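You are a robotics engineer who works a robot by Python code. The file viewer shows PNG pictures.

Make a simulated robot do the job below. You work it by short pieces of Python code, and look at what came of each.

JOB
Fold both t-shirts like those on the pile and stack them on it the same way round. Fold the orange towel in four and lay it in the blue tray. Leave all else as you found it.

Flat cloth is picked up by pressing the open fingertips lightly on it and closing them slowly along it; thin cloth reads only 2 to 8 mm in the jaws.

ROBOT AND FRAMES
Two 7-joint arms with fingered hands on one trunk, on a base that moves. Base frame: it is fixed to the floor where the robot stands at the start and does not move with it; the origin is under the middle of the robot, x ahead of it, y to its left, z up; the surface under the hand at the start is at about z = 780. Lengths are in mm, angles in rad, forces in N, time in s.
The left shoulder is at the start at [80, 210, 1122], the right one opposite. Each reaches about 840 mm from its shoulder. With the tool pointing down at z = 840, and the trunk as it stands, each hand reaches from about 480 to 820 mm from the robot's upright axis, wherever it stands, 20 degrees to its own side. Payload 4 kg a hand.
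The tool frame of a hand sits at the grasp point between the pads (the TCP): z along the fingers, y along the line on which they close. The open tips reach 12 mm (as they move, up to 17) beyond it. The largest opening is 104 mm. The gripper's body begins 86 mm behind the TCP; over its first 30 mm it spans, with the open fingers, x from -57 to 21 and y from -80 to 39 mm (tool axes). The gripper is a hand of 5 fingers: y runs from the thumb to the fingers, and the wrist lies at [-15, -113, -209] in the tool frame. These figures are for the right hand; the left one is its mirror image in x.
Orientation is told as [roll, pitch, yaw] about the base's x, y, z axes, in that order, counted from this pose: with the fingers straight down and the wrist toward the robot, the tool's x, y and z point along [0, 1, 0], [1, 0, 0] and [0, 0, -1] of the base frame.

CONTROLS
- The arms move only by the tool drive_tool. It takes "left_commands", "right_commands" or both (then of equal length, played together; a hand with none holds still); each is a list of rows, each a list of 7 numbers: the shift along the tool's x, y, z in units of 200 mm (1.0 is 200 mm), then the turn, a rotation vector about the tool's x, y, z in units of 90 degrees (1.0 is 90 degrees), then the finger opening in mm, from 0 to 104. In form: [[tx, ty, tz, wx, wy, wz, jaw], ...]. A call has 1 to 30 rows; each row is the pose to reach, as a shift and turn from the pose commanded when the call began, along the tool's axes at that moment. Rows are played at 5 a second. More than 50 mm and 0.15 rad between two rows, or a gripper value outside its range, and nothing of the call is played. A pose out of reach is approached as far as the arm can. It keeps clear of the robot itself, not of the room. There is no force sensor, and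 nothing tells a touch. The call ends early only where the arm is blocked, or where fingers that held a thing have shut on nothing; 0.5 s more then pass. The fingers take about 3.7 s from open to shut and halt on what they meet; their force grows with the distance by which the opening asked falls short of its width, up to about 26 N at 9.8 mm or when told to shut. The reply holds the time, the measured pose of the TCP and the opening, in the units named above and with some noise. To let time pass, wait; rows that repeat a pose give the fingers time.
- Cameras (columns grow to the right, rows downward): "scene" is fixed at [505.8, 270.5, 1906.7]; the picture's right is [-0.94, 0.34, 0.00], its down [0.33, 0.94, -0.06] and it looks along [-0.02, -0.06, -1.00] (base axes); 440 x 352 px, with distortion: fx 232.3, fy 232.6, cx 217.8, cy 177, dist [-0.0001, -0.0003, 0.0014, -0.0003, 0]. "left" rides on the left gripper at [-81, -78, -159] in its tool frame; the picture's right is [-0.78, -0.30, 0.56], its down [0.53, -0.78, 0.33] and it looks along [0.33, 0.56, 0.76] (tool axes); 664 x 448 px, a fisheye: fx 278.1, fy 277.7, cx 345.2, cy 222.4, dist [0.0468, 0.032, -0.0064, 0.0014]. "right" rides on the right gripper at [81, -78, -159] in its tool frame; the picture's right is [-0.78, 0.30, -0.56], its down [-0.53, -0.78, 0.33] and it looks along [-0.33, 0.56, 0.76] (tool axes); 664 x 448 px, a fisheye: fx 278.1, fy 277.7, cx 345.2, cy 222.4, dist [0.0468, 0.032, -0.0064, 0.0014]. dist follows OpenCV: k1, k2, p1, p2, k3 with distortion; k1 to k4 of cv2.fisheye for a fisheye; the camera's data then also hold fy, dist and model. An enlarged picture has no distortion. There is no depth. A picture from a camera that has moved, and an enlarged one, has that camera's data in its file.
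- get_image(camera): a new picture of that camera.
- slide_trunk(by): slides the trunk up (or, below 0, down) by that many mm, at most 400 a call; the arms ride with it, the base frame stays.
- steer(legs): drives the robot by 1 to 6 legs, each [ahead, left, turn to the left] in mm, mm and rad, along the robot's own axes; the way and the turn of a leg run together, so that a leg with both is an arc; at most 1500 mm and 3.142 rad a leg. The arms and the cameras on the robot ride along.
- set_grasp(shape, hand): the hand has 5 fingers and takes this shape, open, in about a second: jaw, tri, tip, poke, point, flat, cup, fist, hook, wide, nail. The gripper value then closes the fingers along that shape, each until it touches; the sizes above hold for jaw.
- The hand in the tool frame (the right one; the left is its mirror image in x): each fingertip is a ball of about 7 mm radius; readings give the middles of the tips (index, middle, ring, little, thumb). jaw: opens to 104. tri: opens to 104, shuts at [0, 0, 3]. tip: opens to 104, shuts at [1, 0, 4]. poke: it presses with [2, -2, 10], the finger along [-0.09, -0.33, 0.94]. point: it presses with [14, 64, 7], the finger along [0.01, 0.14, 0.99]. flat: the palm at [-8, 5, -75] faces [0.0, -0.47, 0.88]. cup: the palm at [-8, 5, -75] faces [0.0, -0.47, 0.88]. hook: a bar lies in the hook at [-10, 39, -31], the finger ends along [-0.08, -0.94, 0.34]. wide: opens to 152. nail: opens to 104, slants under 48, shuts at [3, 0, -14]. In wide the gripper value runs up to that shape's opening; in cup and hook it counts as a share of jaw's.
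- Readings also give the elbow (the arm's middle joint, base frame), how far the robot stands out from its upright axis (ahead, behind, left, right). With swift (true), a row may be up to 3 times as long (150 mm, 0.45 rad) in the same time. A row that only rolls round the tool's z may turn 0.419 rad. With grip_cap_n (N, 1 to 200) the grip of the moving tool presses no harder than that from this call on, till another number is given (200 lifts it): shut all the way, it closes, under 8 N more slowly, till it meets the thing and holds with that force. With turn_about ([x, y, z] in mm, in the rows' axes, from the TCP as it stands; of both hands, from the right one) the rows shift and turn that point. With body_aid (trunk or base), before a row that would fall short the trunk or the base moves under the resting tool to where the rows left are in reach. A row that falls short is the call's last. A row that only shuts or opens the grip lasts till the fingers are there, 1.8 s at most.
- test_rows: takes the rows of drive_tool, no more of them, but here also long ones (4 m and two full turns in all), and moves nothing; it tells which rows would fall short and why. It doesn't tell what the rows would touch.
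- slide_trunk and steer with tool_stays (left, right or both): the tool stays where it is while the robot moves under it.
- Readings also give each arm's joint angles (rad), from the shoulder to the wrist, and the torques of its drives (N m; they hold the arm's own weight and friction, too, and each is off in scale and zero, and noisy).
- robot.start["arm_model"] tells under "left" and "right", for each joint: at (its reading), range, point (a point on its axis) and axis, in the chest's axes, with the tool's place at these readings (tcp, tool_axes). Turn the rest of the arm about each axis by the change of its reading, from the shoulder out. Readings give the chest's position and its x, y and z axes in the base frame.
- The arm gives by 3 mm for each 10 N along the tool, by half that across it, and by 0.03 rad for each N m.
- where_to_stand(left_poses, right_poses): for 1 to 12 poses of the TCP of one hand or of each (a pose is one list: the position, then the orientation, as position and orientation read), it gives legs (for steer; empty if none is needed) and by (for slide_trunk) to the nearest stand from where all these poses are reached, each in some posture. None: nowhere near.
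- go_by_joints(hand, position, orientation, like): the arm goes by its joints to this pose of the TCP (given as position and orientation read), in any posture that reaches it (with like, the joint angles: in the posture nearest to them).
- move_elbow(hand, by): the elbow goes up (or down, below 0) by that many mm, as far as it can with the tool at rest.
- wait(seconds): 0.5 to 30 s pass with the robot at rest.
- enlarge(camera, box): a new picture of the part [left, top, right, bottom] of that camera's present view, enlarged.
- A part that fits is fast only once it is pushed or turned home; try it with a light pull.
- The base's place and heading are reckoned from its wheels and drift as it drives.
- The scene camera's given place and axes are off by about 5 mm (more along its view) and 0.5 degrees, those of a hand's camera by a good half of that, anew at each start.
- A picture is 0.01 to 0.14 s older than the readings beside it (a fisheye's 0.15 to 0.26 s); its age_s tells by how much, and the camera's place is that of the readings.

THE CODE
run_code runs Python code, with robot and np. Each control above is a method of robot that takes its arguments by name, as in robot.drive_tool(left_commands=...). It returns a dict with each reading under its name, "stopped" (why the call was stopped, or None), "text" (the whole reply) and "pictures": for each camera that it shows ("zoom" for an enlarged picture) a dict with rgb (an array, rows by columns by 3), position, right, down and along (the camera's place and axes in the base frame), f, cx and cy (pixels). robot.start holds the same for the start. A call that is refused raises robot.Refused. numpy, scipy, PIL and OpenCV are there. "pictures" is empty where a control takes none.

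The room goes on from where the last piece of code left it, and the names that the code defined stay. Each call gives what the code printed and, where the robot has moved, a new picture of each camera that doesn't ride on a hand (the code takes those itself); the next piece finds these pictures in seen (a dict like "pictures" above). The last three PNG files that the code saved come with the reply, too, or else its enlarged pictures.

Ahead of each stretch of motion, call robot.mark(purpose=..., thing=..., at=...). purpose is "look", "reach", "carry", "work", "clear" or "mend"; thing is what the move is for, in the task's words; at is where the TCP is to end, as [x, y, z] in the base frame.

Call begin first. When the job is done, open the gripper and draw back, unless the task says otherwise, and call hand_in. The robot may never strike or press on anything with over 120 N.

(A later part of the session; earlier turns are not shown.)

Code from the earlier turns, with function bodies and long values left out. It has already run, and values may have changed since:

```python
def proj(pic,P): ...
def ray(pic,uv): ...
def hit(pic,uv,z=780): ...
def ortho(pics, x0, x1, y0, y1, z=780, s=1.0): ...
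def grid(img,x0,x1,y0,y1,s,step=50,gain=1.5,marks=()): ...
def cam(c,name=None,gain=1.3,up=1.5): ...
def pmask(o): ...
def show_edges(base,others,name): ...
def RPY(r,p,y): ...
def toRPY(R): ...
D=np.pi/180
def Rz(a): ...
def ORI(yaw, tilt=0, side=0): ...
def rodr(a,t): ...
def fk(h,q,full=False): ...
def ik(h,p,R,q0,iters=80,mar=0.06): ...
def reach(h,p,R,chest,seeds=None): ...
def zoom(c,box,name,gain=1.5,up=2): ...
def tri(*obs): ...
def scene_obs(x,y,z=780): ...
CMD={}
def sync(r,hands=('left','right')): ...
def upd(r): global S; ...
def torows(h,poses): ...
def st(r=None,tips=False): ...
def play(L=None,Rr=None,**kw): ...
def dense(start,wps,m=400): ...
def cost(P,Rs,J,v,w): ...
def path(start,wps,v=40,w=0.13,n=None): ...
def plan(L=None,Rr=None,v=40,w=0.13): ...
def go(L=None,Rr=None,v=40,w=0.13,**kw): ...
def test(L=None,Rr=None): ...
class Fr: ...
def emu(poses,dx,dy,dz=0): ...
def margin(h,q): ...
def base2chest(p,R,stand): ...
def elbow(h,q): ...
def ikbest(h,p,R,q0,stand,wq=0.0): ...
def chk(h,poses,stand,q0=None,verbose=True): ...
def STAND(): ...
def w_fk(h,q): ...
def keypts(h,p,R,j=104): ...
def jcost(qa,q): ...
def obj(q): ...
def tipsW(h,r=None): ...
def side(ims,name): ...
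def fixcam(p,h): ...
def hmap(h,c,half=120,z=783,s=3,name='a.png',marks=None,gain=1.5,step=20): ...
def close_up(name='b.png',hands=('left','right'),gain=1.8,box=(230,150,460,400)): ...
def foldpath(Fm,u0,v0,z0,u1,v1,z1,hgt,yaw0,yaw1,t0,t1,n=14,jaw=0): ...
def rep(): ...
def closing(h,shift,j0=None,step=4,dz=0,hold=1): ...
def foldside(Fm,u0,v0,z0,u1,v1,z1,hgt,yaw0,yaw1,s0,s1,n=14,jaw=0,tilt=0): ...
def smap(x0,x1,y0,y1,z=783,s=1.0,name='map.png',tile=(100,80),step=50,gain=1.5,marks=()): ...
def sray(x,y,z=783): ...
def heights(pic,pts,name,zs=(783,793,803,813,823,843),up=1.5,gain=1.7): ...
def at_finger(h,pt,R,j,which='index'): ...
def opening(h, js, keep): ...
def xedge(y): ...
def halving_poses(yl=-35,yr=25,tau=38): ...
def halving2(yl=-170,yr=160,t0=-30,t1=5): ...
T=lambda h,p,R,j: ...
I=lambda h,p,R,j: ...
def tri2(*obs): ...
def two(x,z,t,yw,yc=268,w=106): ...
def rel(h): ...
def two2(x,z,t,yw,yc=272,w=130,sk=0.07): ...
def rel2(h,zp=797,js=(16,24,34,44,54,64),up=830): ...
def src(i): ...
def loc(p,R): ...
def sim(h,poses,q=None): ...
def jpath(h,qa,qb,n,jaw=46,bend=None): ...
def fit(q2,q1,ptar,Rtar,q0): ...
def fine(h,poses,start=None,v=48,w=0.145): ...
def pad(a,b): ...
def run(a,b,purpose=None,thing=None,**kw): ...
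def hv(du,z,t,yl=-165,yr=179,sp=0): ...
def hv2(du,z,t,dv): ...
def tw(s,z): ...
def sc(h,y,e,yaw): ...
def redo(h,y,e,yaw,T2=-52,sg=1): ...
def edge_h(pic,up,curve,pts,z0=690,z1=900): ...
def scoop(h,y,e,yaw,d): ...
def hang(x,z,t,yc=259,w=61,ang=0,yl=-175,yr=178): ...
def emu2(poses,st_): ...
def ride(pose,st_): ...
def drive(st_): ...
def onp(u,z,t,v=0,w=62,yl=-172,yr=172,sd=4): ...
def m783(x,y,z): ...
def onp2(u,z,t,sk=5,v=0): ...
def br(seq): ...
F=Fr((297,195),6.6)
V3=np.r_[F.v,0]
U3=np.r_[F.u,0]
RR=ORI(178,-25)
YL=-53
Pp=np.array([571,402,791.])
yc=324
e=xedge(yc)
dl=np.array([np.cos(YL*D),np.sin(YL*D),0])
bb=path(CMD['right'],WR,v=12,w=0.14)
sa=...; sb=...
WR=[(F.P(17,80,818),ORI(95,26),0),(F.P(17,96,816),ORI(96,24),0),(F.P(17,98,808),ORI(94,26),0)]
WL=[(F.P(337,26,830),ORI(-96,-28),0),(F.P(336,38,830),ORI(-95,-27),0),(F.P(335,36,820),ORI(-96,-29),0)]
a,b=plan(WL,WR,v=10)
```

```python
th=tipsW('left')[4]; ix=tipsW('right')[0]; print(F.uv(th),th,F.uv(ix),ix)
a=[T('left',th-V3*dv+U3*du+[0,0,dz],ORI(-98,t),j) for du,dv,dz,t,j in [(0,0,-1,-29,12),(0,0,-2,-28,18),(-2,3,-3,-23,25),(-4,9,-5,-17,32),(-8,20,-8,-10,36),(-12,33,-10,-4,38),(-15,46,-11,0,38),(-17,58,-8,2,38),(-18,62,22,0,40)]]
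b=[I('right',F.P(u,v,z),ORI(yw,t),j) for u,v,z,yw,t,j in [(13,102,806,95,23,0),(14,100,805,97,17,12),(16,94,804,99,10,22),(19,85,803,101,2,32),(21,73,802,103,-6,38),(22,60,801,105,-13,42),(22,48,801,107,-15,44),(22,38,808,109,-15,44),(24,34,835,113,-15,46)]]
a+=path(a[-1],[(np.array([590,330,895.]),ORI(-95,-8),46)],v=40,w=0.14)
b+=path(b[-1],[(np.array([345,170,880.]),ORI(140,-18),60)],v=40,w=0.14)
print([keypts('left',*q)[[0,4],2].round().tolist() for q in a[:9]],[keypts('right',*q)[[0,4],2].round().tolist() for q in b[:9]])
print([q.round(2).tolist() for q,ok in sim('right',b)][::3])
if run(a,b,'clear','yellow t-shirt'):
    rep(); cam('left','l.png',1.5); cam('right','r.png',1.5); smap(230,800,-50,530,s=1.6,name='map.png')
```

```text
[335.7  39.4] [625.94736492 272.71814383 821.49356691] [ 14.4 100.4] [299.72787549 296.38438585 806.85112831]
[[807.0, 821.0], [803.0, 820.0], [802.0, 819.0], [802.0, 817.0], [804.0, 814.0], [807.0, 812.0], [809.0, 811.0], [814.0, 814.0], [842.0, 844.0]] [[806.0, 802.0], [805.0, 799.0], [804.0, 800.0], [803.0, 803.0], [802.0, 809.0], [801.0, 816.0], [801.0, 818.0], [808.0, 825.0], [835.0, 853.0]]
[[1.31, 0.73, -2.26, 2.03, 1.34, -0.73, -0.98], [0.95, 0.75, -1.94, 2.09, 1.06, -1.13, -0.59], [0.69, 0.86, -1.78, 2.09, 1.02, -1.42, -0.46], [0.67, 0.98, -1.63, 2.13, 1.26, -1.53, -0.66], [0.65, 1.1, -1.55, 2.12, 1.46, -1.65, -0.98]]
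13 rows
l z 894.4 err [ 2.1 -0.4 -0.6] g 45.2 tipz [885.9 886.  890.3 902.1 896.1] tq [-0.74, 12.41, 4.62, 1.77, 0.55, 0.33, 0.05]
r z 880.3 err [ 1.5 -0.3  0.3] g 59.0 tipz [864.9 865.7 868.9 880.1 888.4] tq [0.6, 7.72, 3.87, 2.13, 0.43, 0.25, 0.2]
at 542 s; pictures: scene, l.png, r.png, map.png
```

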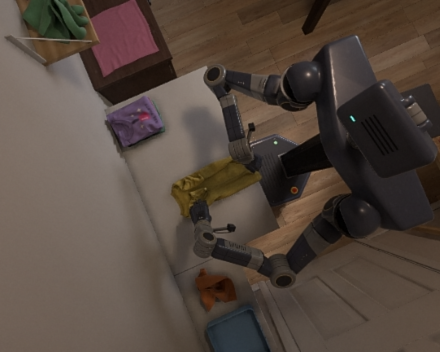

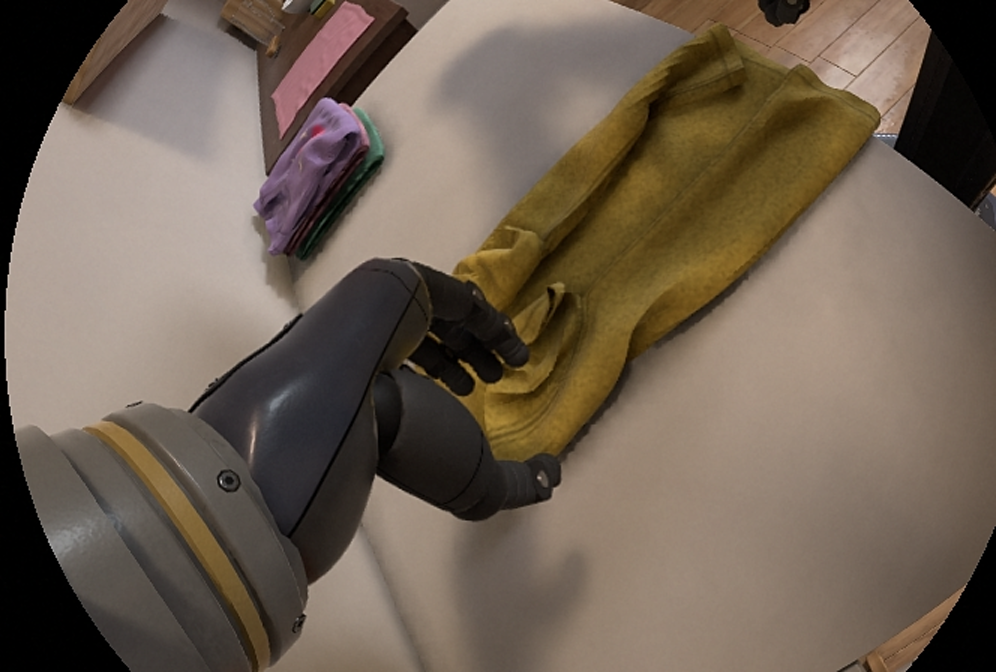

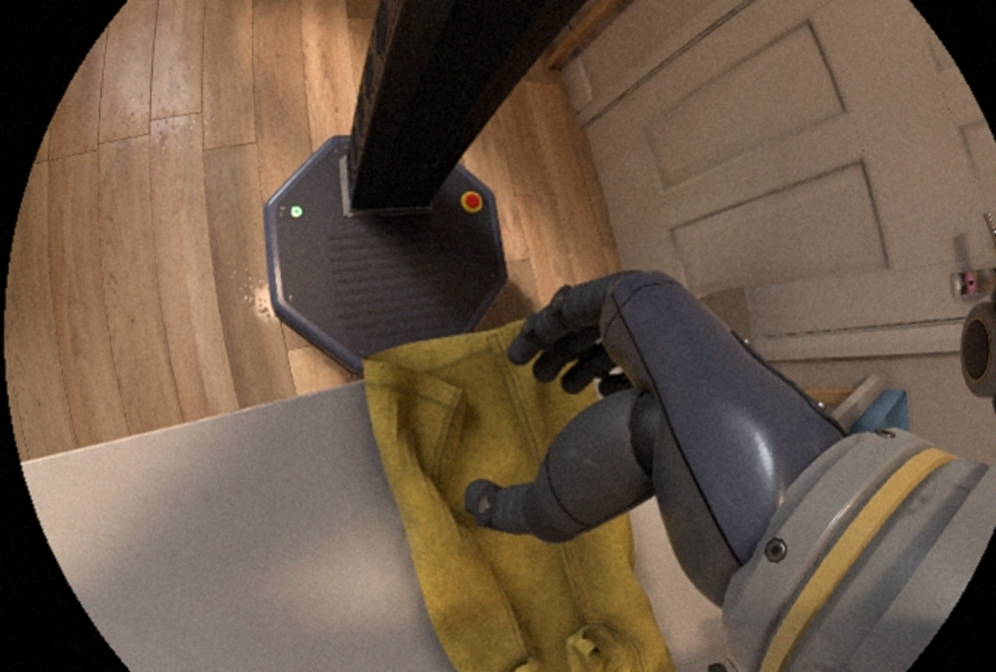

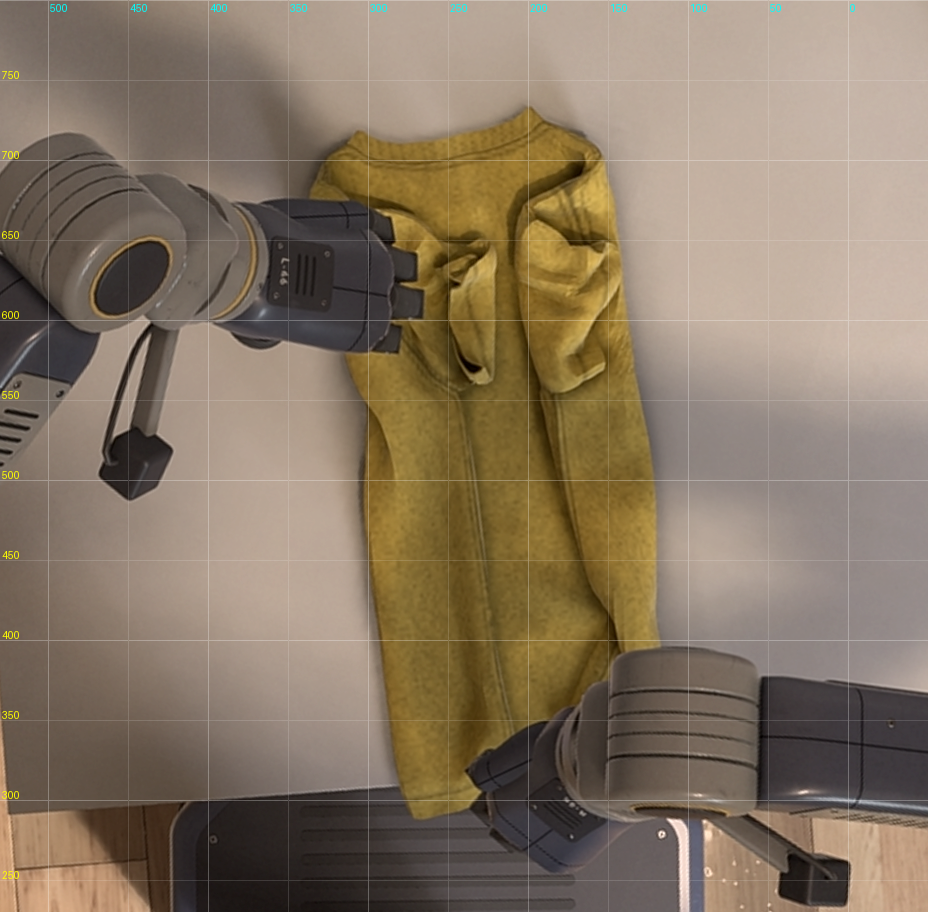

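```python
zoom('left',[270,120,430,280],'l.png',1.7,1.2); o,_=smap(520,760,110,370,z=797,s=3.2,step=20,tile=(70,60)); zoom('right',[230,200,470,448],'r.png',1.7,1.2)
```

```text
at 542 s; pictures: l.png, map.png, r.png
```

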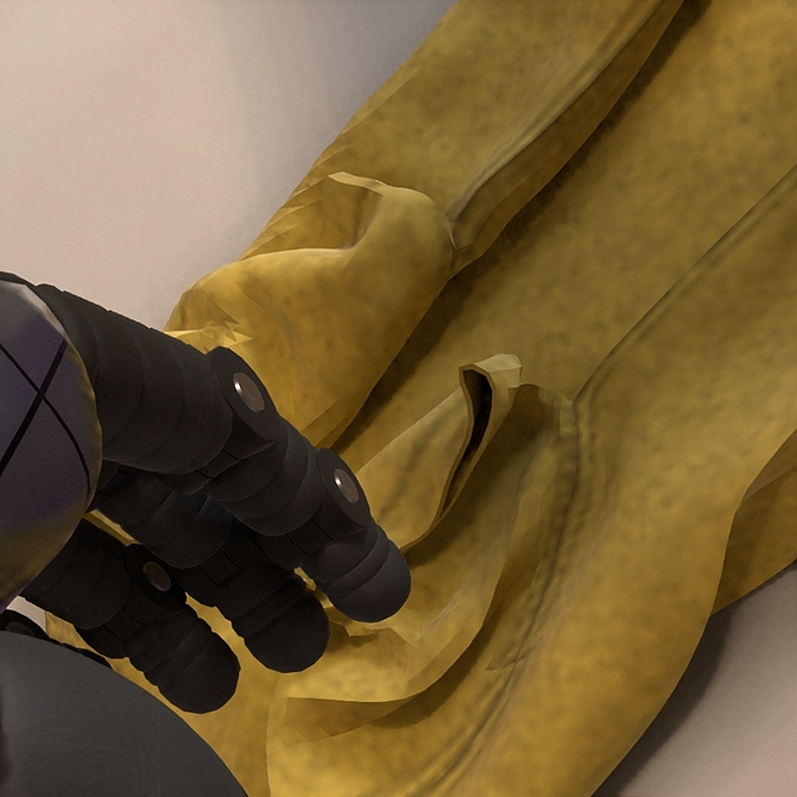

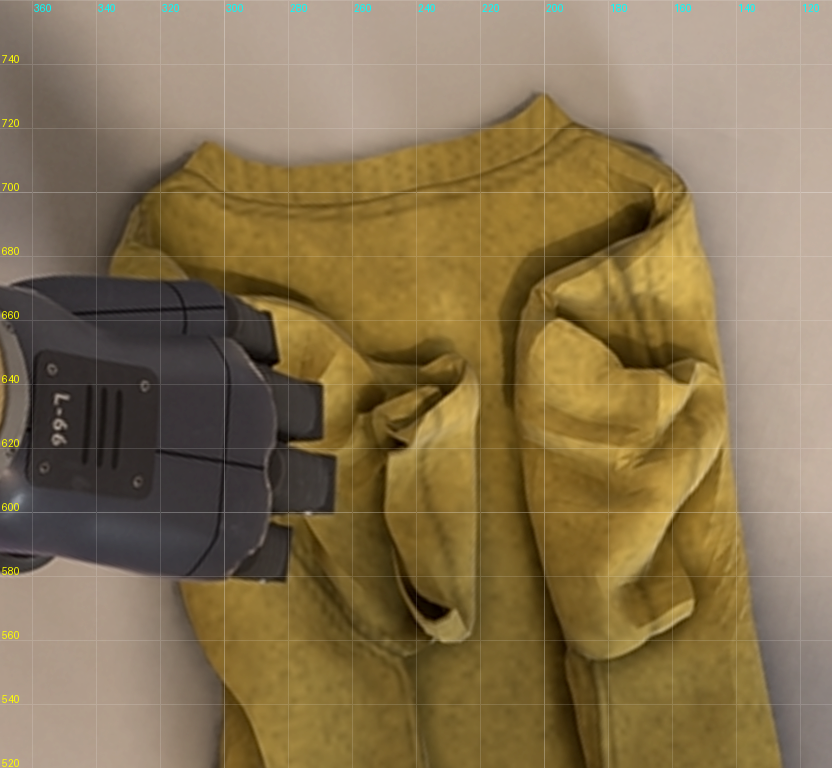

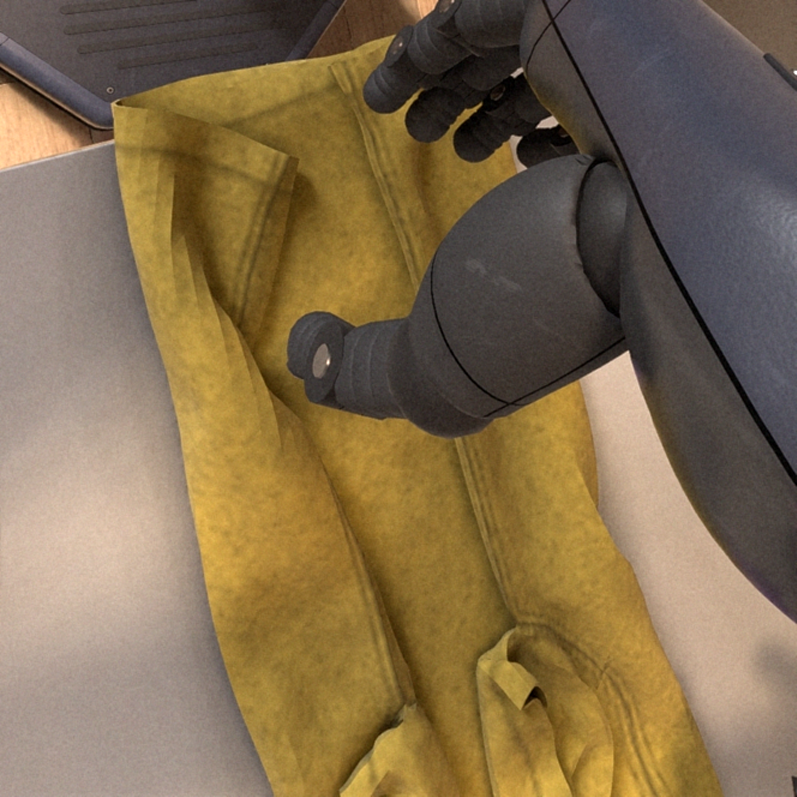

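```python
Rs=ORI(-84,-22)
a=path(CMD['left'],[I('left',[596,190,868],ORI(-86,-18),50),I('left',[597,128,848],Rs,50),I('left',[597,122,824],Rs,50),I('left',[597,128,813],Rs,50)],v=36,w=0.14)
a+=path(a[-1],[I('left',[595,165,813],Rs,50),I('left',[592,205,812],Rs,50)],v=15)
if run(a,None,'work','yellow t-shirt right sleeve'):
    rep(); zoom('left',[230,120,450,340],'l.png',1.7,1.2); zoom('right',[230,200,470,448],'r.png',1.7,1.2); o,_=smap(480,780,80,380,z=797,s=2.6,step=20,tile=(70,60))
```

```text
12 rows
l z 827.8 err [ 2.7 -0.7 -0.1] g 48.6 tipz [812.3 811.6 815.6 826.3 837.1] tq [-0.02, 13.98, 4.42, 2.06, 0.15, 0.3, -0.03]
r z 880.0 err [ 1.6 -0.9  0. ] g 59.0 tipz [864.6 865.4 868.6 879.8 888.1] tq [1.11, 7.31, 3.76, 2.39, 0.35, 0.34, 0.15]
at 545 s; pictures: scene, l.png, r.png, map.png
```

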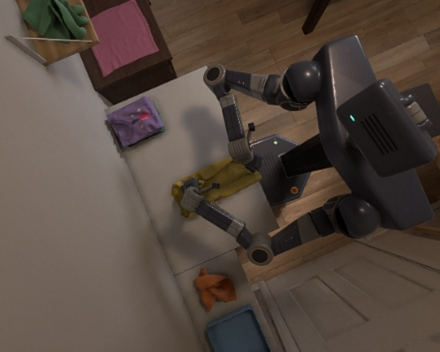

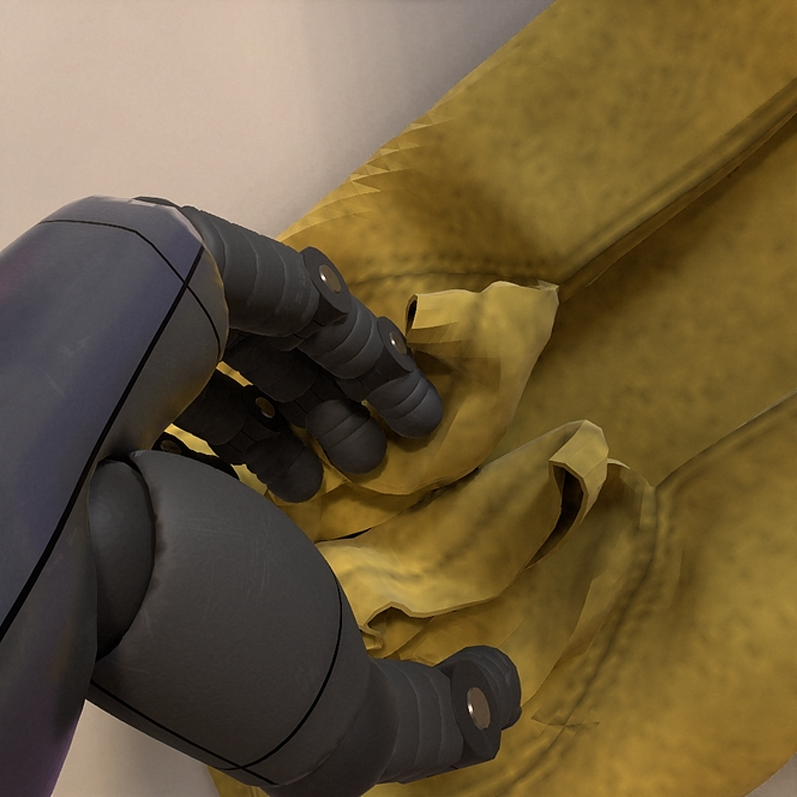

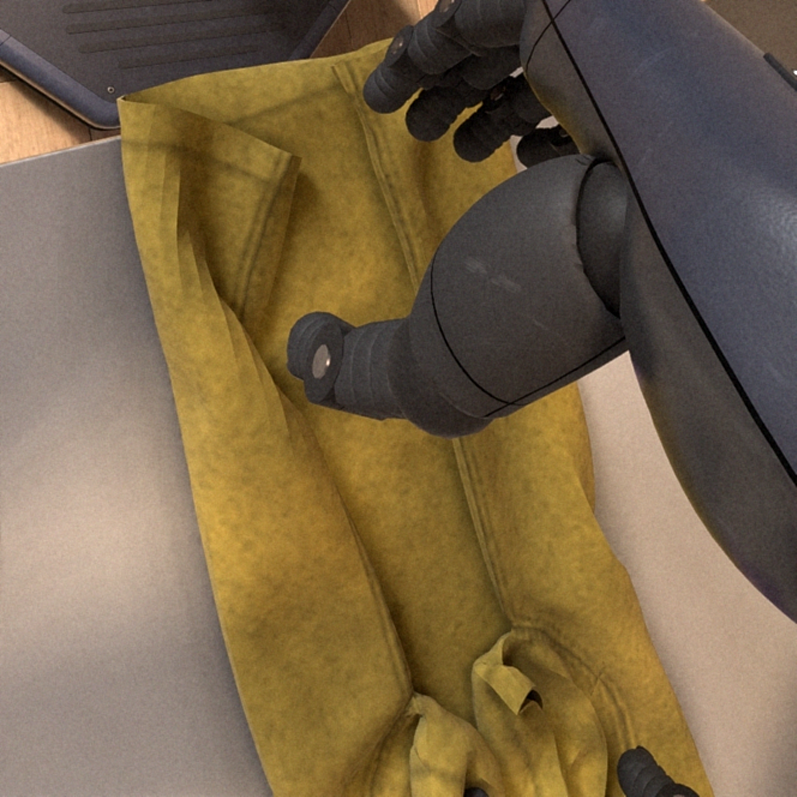

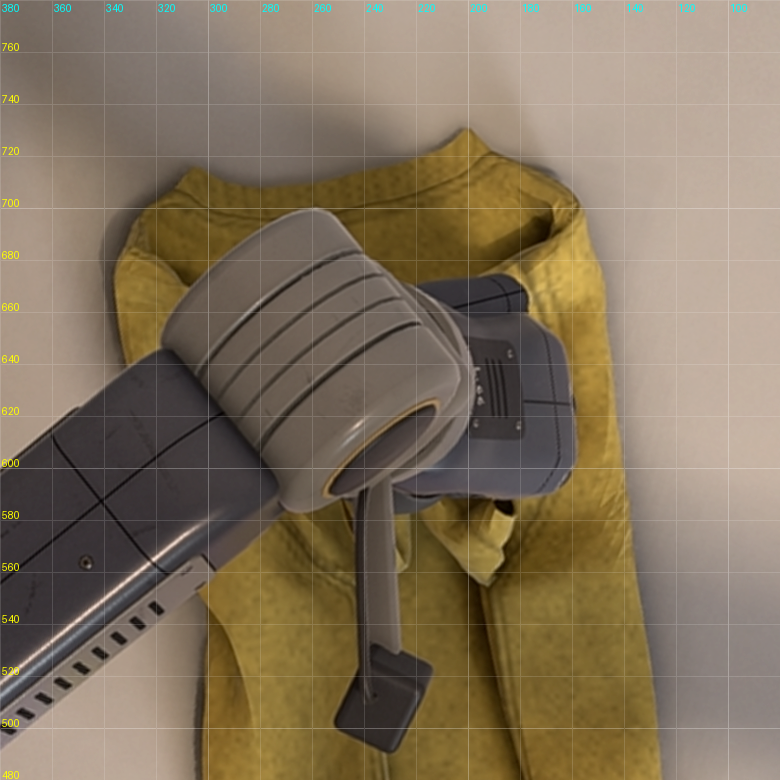

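```python
RL=ORI(-168,-25); RR=ORI(177,-25); yl,yr=267,132; el,er=xedge(yl),xedge(yr)
a=path(CMD['left'],[I('left',[592,208,840],Rs,52),(np.array([500,280,885.]),ORI(-115,-20),66),(np.array([380,290,878.]),ORI(-150,-22),80),I('left',[el-46,yl-4,812],RL,90),I('left',[el-44,yl-3,782],RL,90)],w=0.14,v=42)
b=[CMD['right']]*3+path(CMD['right'],[(np.array([335,145,868.]),ORI(163,-22),80),I('right',[er-44,yr,812],RR,90),I('right',[er-42,yr,782],RR,90)],n=len(a)-3)
if run(a,b,'reach','yellow t-shirt hem'):
    rep(); side([hmap('left',(320,240),half=80,z=783,name=None),hmap('right',(320,160),half=80,z=783,name=None)],'a.png'); smap(230,800,-50,530,s=1.6,name='map.png')
```

```text
12 rows
l z 806.9 err [ 2.4  0.3 -0.9] g 89.4 tipz [781.1 781.  784.6 799.6 826.2] tq [0.06, 6.26, 3.34, 2.61, 0.14, 0.22, 0.06]
r z 807.3 err [ 1.5 -0.4 -0.5] g 89.7 tipz [781.  782.  785.  801.  826.7] tq [1.64, 6.48, 3.31, 3.98, 0.39, 0.12, 0.13]
at 548 s; pictures: scene, a.png, map.png
```

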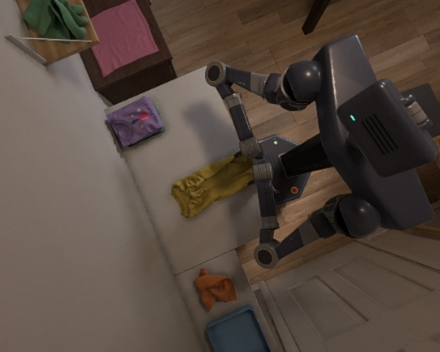

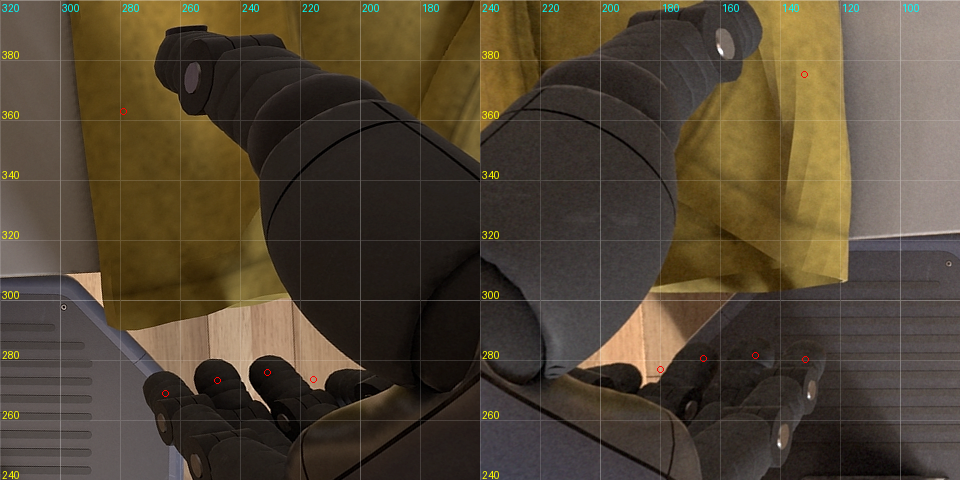

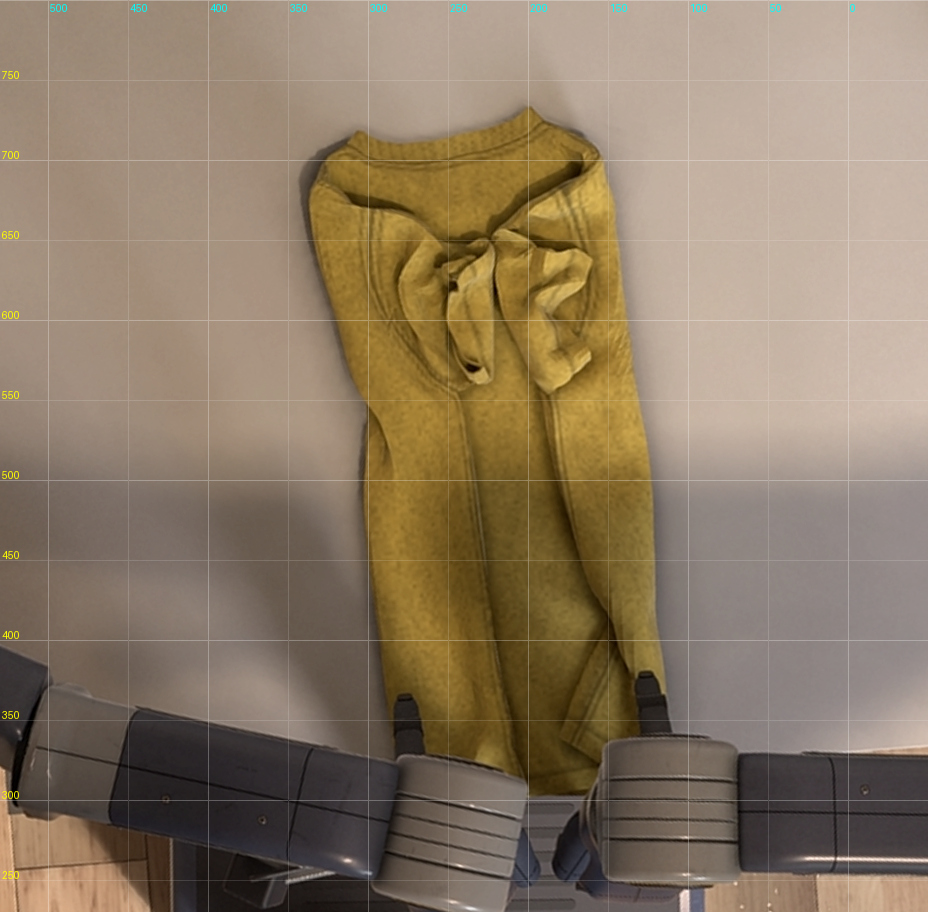

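```python
yl,yr=269,131; el,er=xedge(yl),xedge(yr)
a=[I('left',p,RL,j) for p,j in [([el-41,yl-3,765],90),([el-31,yl-2,762],88),([el-22,yl,769],84),([el-14,yl,779],78),([el-7,yl,791],68)]]
b=[I('right',p,RR,j) for p,j in [([er-39,yr,765],90),([er-28,yr,762],88),([er-17,yr,768],84),([er-10,yr,779],78),([er-3,yr,791],68)]]
for j in (61,54,47,40,33,26,19,13,7,0,0,0):
    p,R,_=I('left',[el-4,yl,793.5],RL,max(j,2)); a.append((p,R,j)); p,R,_=I('right',[er,yr,793.5],RR,max(j,2)); b.append((p,R,j))
if run(a,b,'reach','yellow t-shirt hem',grip_cap_n=8):
    rep(); close_up('a.png',gain=2.6); print(CMD['left'][0],CMD['right'][0])
```

```text
17 rows
l z 800.2 err [ 2.2 -0.5 -0.5] g 7.8 tipz [792.7 792.9 797.4 807.3 802.5] tq [-0.31, 7.18, 3.81, 2.58, 0.26, 0.11, 0.01]
r z 800.4 err [ 1.5 -0.7 -0.3] g 0.0 tipz [794.1 794.  800.5 809.8 801.2] tq [0.96, 6.26, 3.19, 3.66, 0.26, 0.06, 0.13]
[313.76121168 264.38131715 800.71748637] [326.88691808 136.67707361 800.71748637]
at 552 s; pictures: scene, a.png
```

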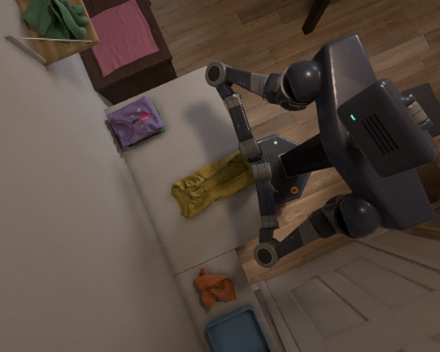

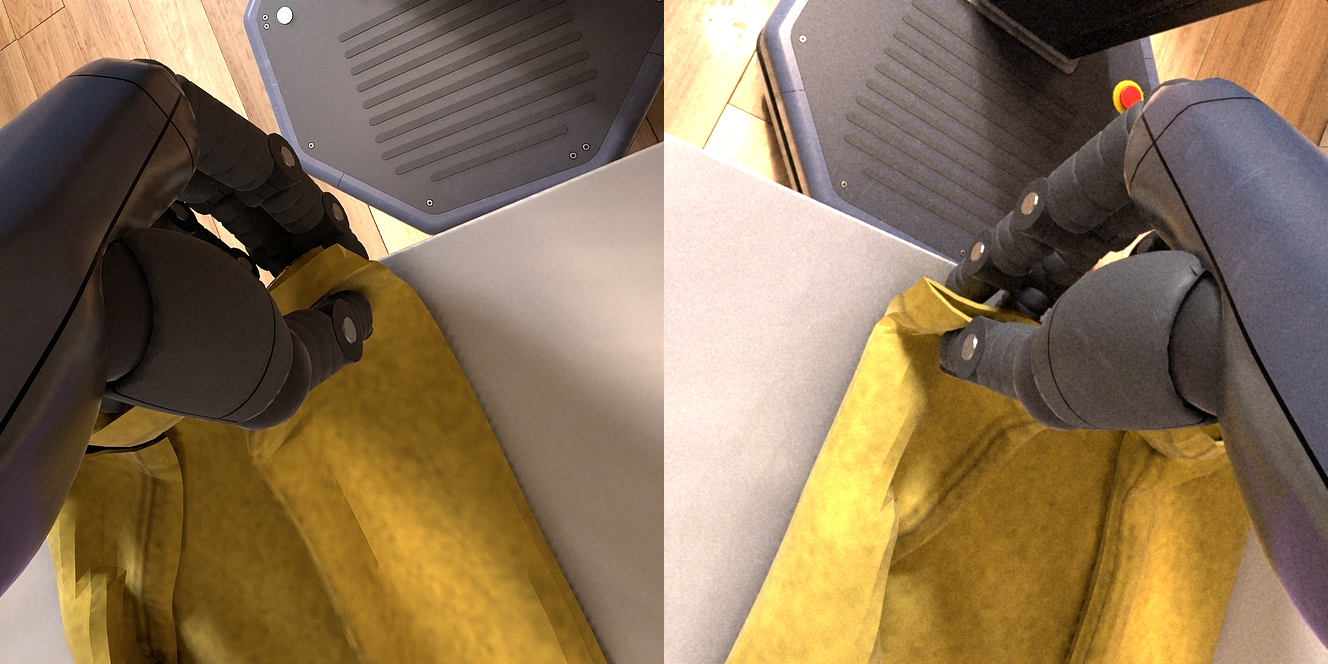

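```python
pL0=CMD['left'][0].copy(); pR0=CMD['right'][0].copy()
U=np.array([np.cos(7.3*D),np.sin(7.3*D),0]); Vv=np.array([-U[1],U[0],0])
def hv(du,z,t,yl=-166,yr=179,sp=0):
    return (np.r_[(pL0+U*du+Vv*sp)[:2],z],ORI(yl,t),0),(np.r_[(pR0+U*du-Vv*sp)[:2],z],ORI(yr,t),0)
W=[hv(2,850,-25),hv(6,915,-22,sp=1),hv(20,958,-18,sp=2),hv(100,965,-14,sp=3),hv(178,945,-12,sp=3)]
a,b=plan([w[0] for w in W],[w[1] for w in W],v=28)
if run(a,b,'work','yellow t-shirt'):
    rep(); cam('left','l.png',1.6); cam('right','r.png',1.6); o,_=smap(230,800,0,550,s=1.6)
```

```text
12 rows
l z 944.3 err [ 2.9  0.  -0.7] g 6.5 tipz [938.6 937.9 942.  954.6 943.1] tq [-0.06, 11.87, 4.55, 0.04, 0.45, -0.28, 0.08]
r z 944.6 err [ 2.2 -0.5 -0.4] g 0.0 tipz [938.4 939.1 944.7 955.2 941.3] tq [1.55, 12.56, 4.71, 0.0, 0.3, -0.35, 0.22]
at 556 s; pictures: scene, l.png, r.png, map.png
```

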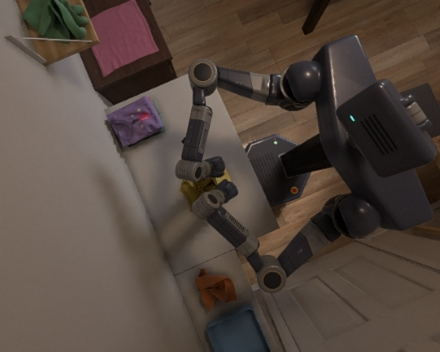

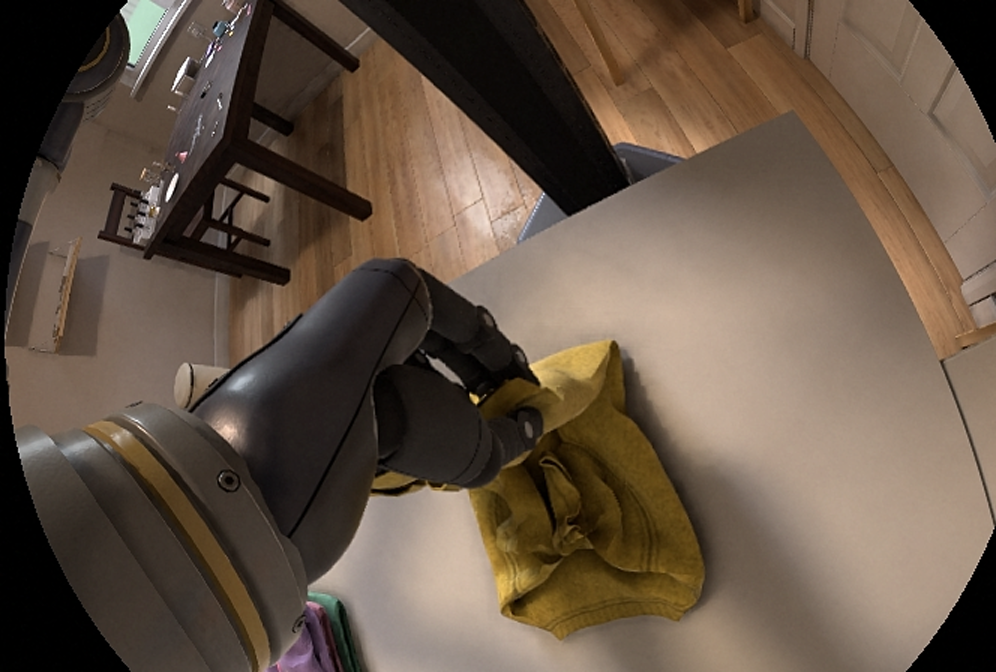

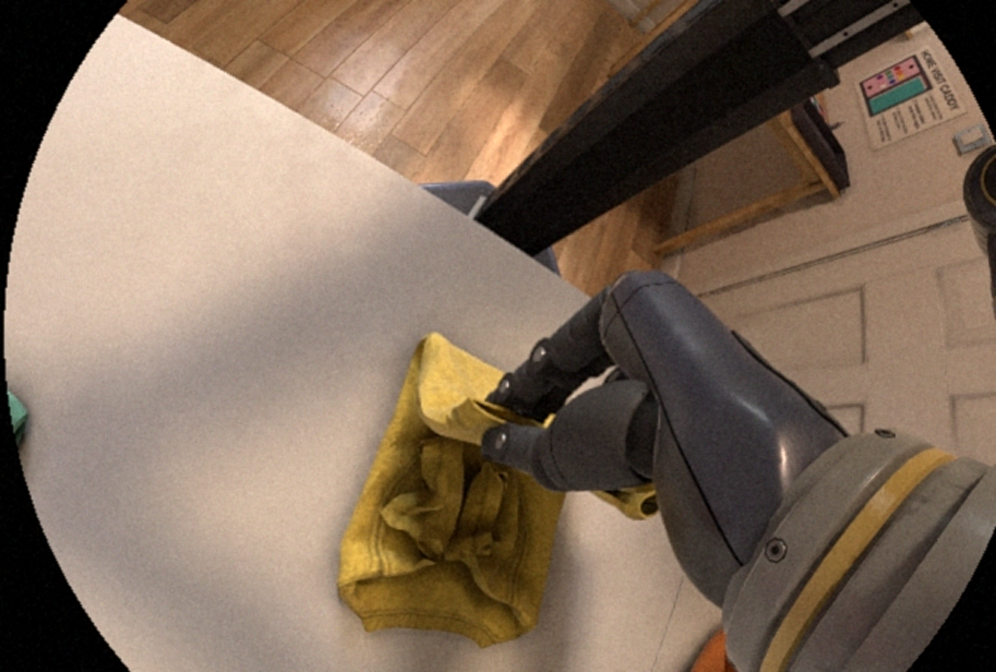

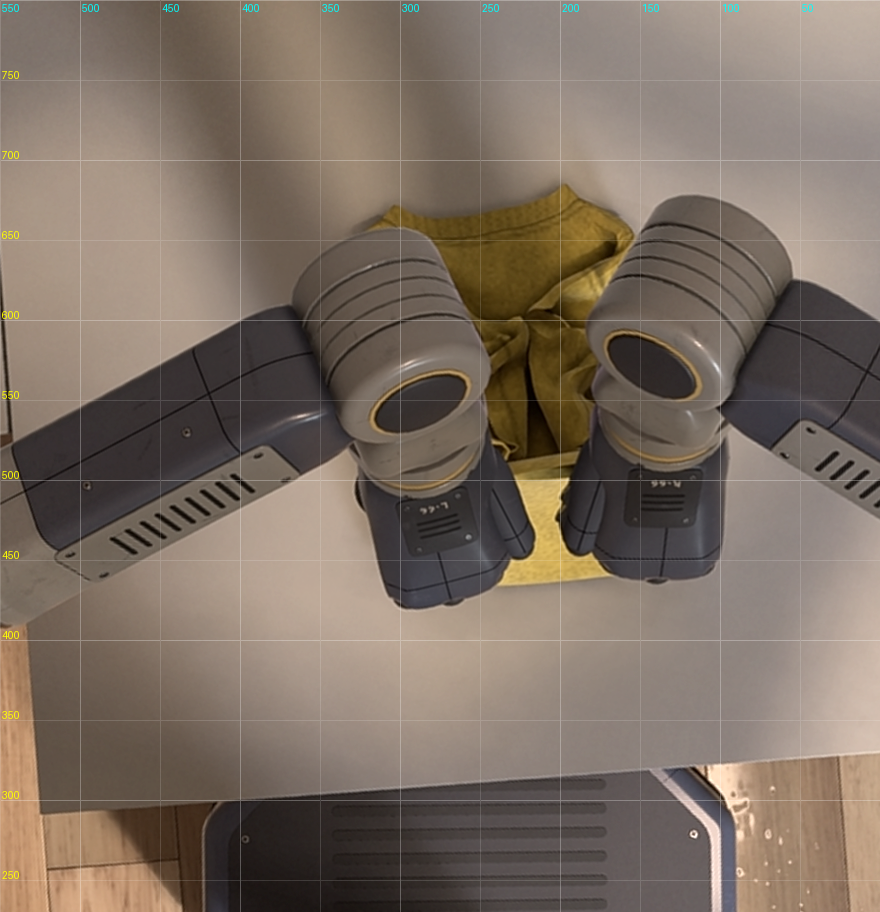

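```python
def hv2(du,z,t,dv):
    l,r=hv(du,z,t,sp=3); return (l[0]+Vv*dv,l[1],0),(r[0]+Vv*dv,r[1],0)
for tend in (4,0,-6,-12):
    W2=[hv2(238,903,-7+tend*0.3,0),hv2(286,855,-3+tend*0.7,1),hv2(309,823,tend,1)]
    a,b=plan([w[0] for w in W2],[w[1] for w in W2],v=22)
    t=test(a,b).split('\n')[0]; print(tend,len(a),t[:200])
    if t.startswith('every'): break
if t.startswith('every') and run(a,b,'work','yellow t-shirt'):
    rep(); cam('left','l.png',1.6); cam('right','r.png',1.6); o,_=smap(230,800,0,550,s=1.6)
```

```text
4 9 left hand would fall short: row 9 (row 9: joint 4 at its end (1 is at the shoulder); short by 21.0 mm and 0.035 rad; no clear posture reaches the last pose from here; it does with the base 100.0 mm ah
0 9 left hand would fall short: row 9 (row 9: joint 4 at its end (1 is at the shoulder); short by 8.0 mm and 0.017 rad; the last pose is in reach with the trunk moved by -50.0 mm; with body_aid the robot 
-6 9 every row is in reach
9 rows
l z 822.8 err [ 2.9  0.2 -0.2] g 6.5 tipz [818.  817.4 821.  834.  820.9] tq [0.58, 16.07, 1.97, 0.32, 0.11, -0.69, 0.0]
r z 822.4 err [ 2.1  0.6 -0.6] g 0.0 tipz [817.1 817.3 822.4 833.3 817.9] tq [1.52, 17.35, 1.24, -0.48, 0.0, -0.54, 0.19]
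at 561 s; pictures: scene, l.png, r.png, map.png
```

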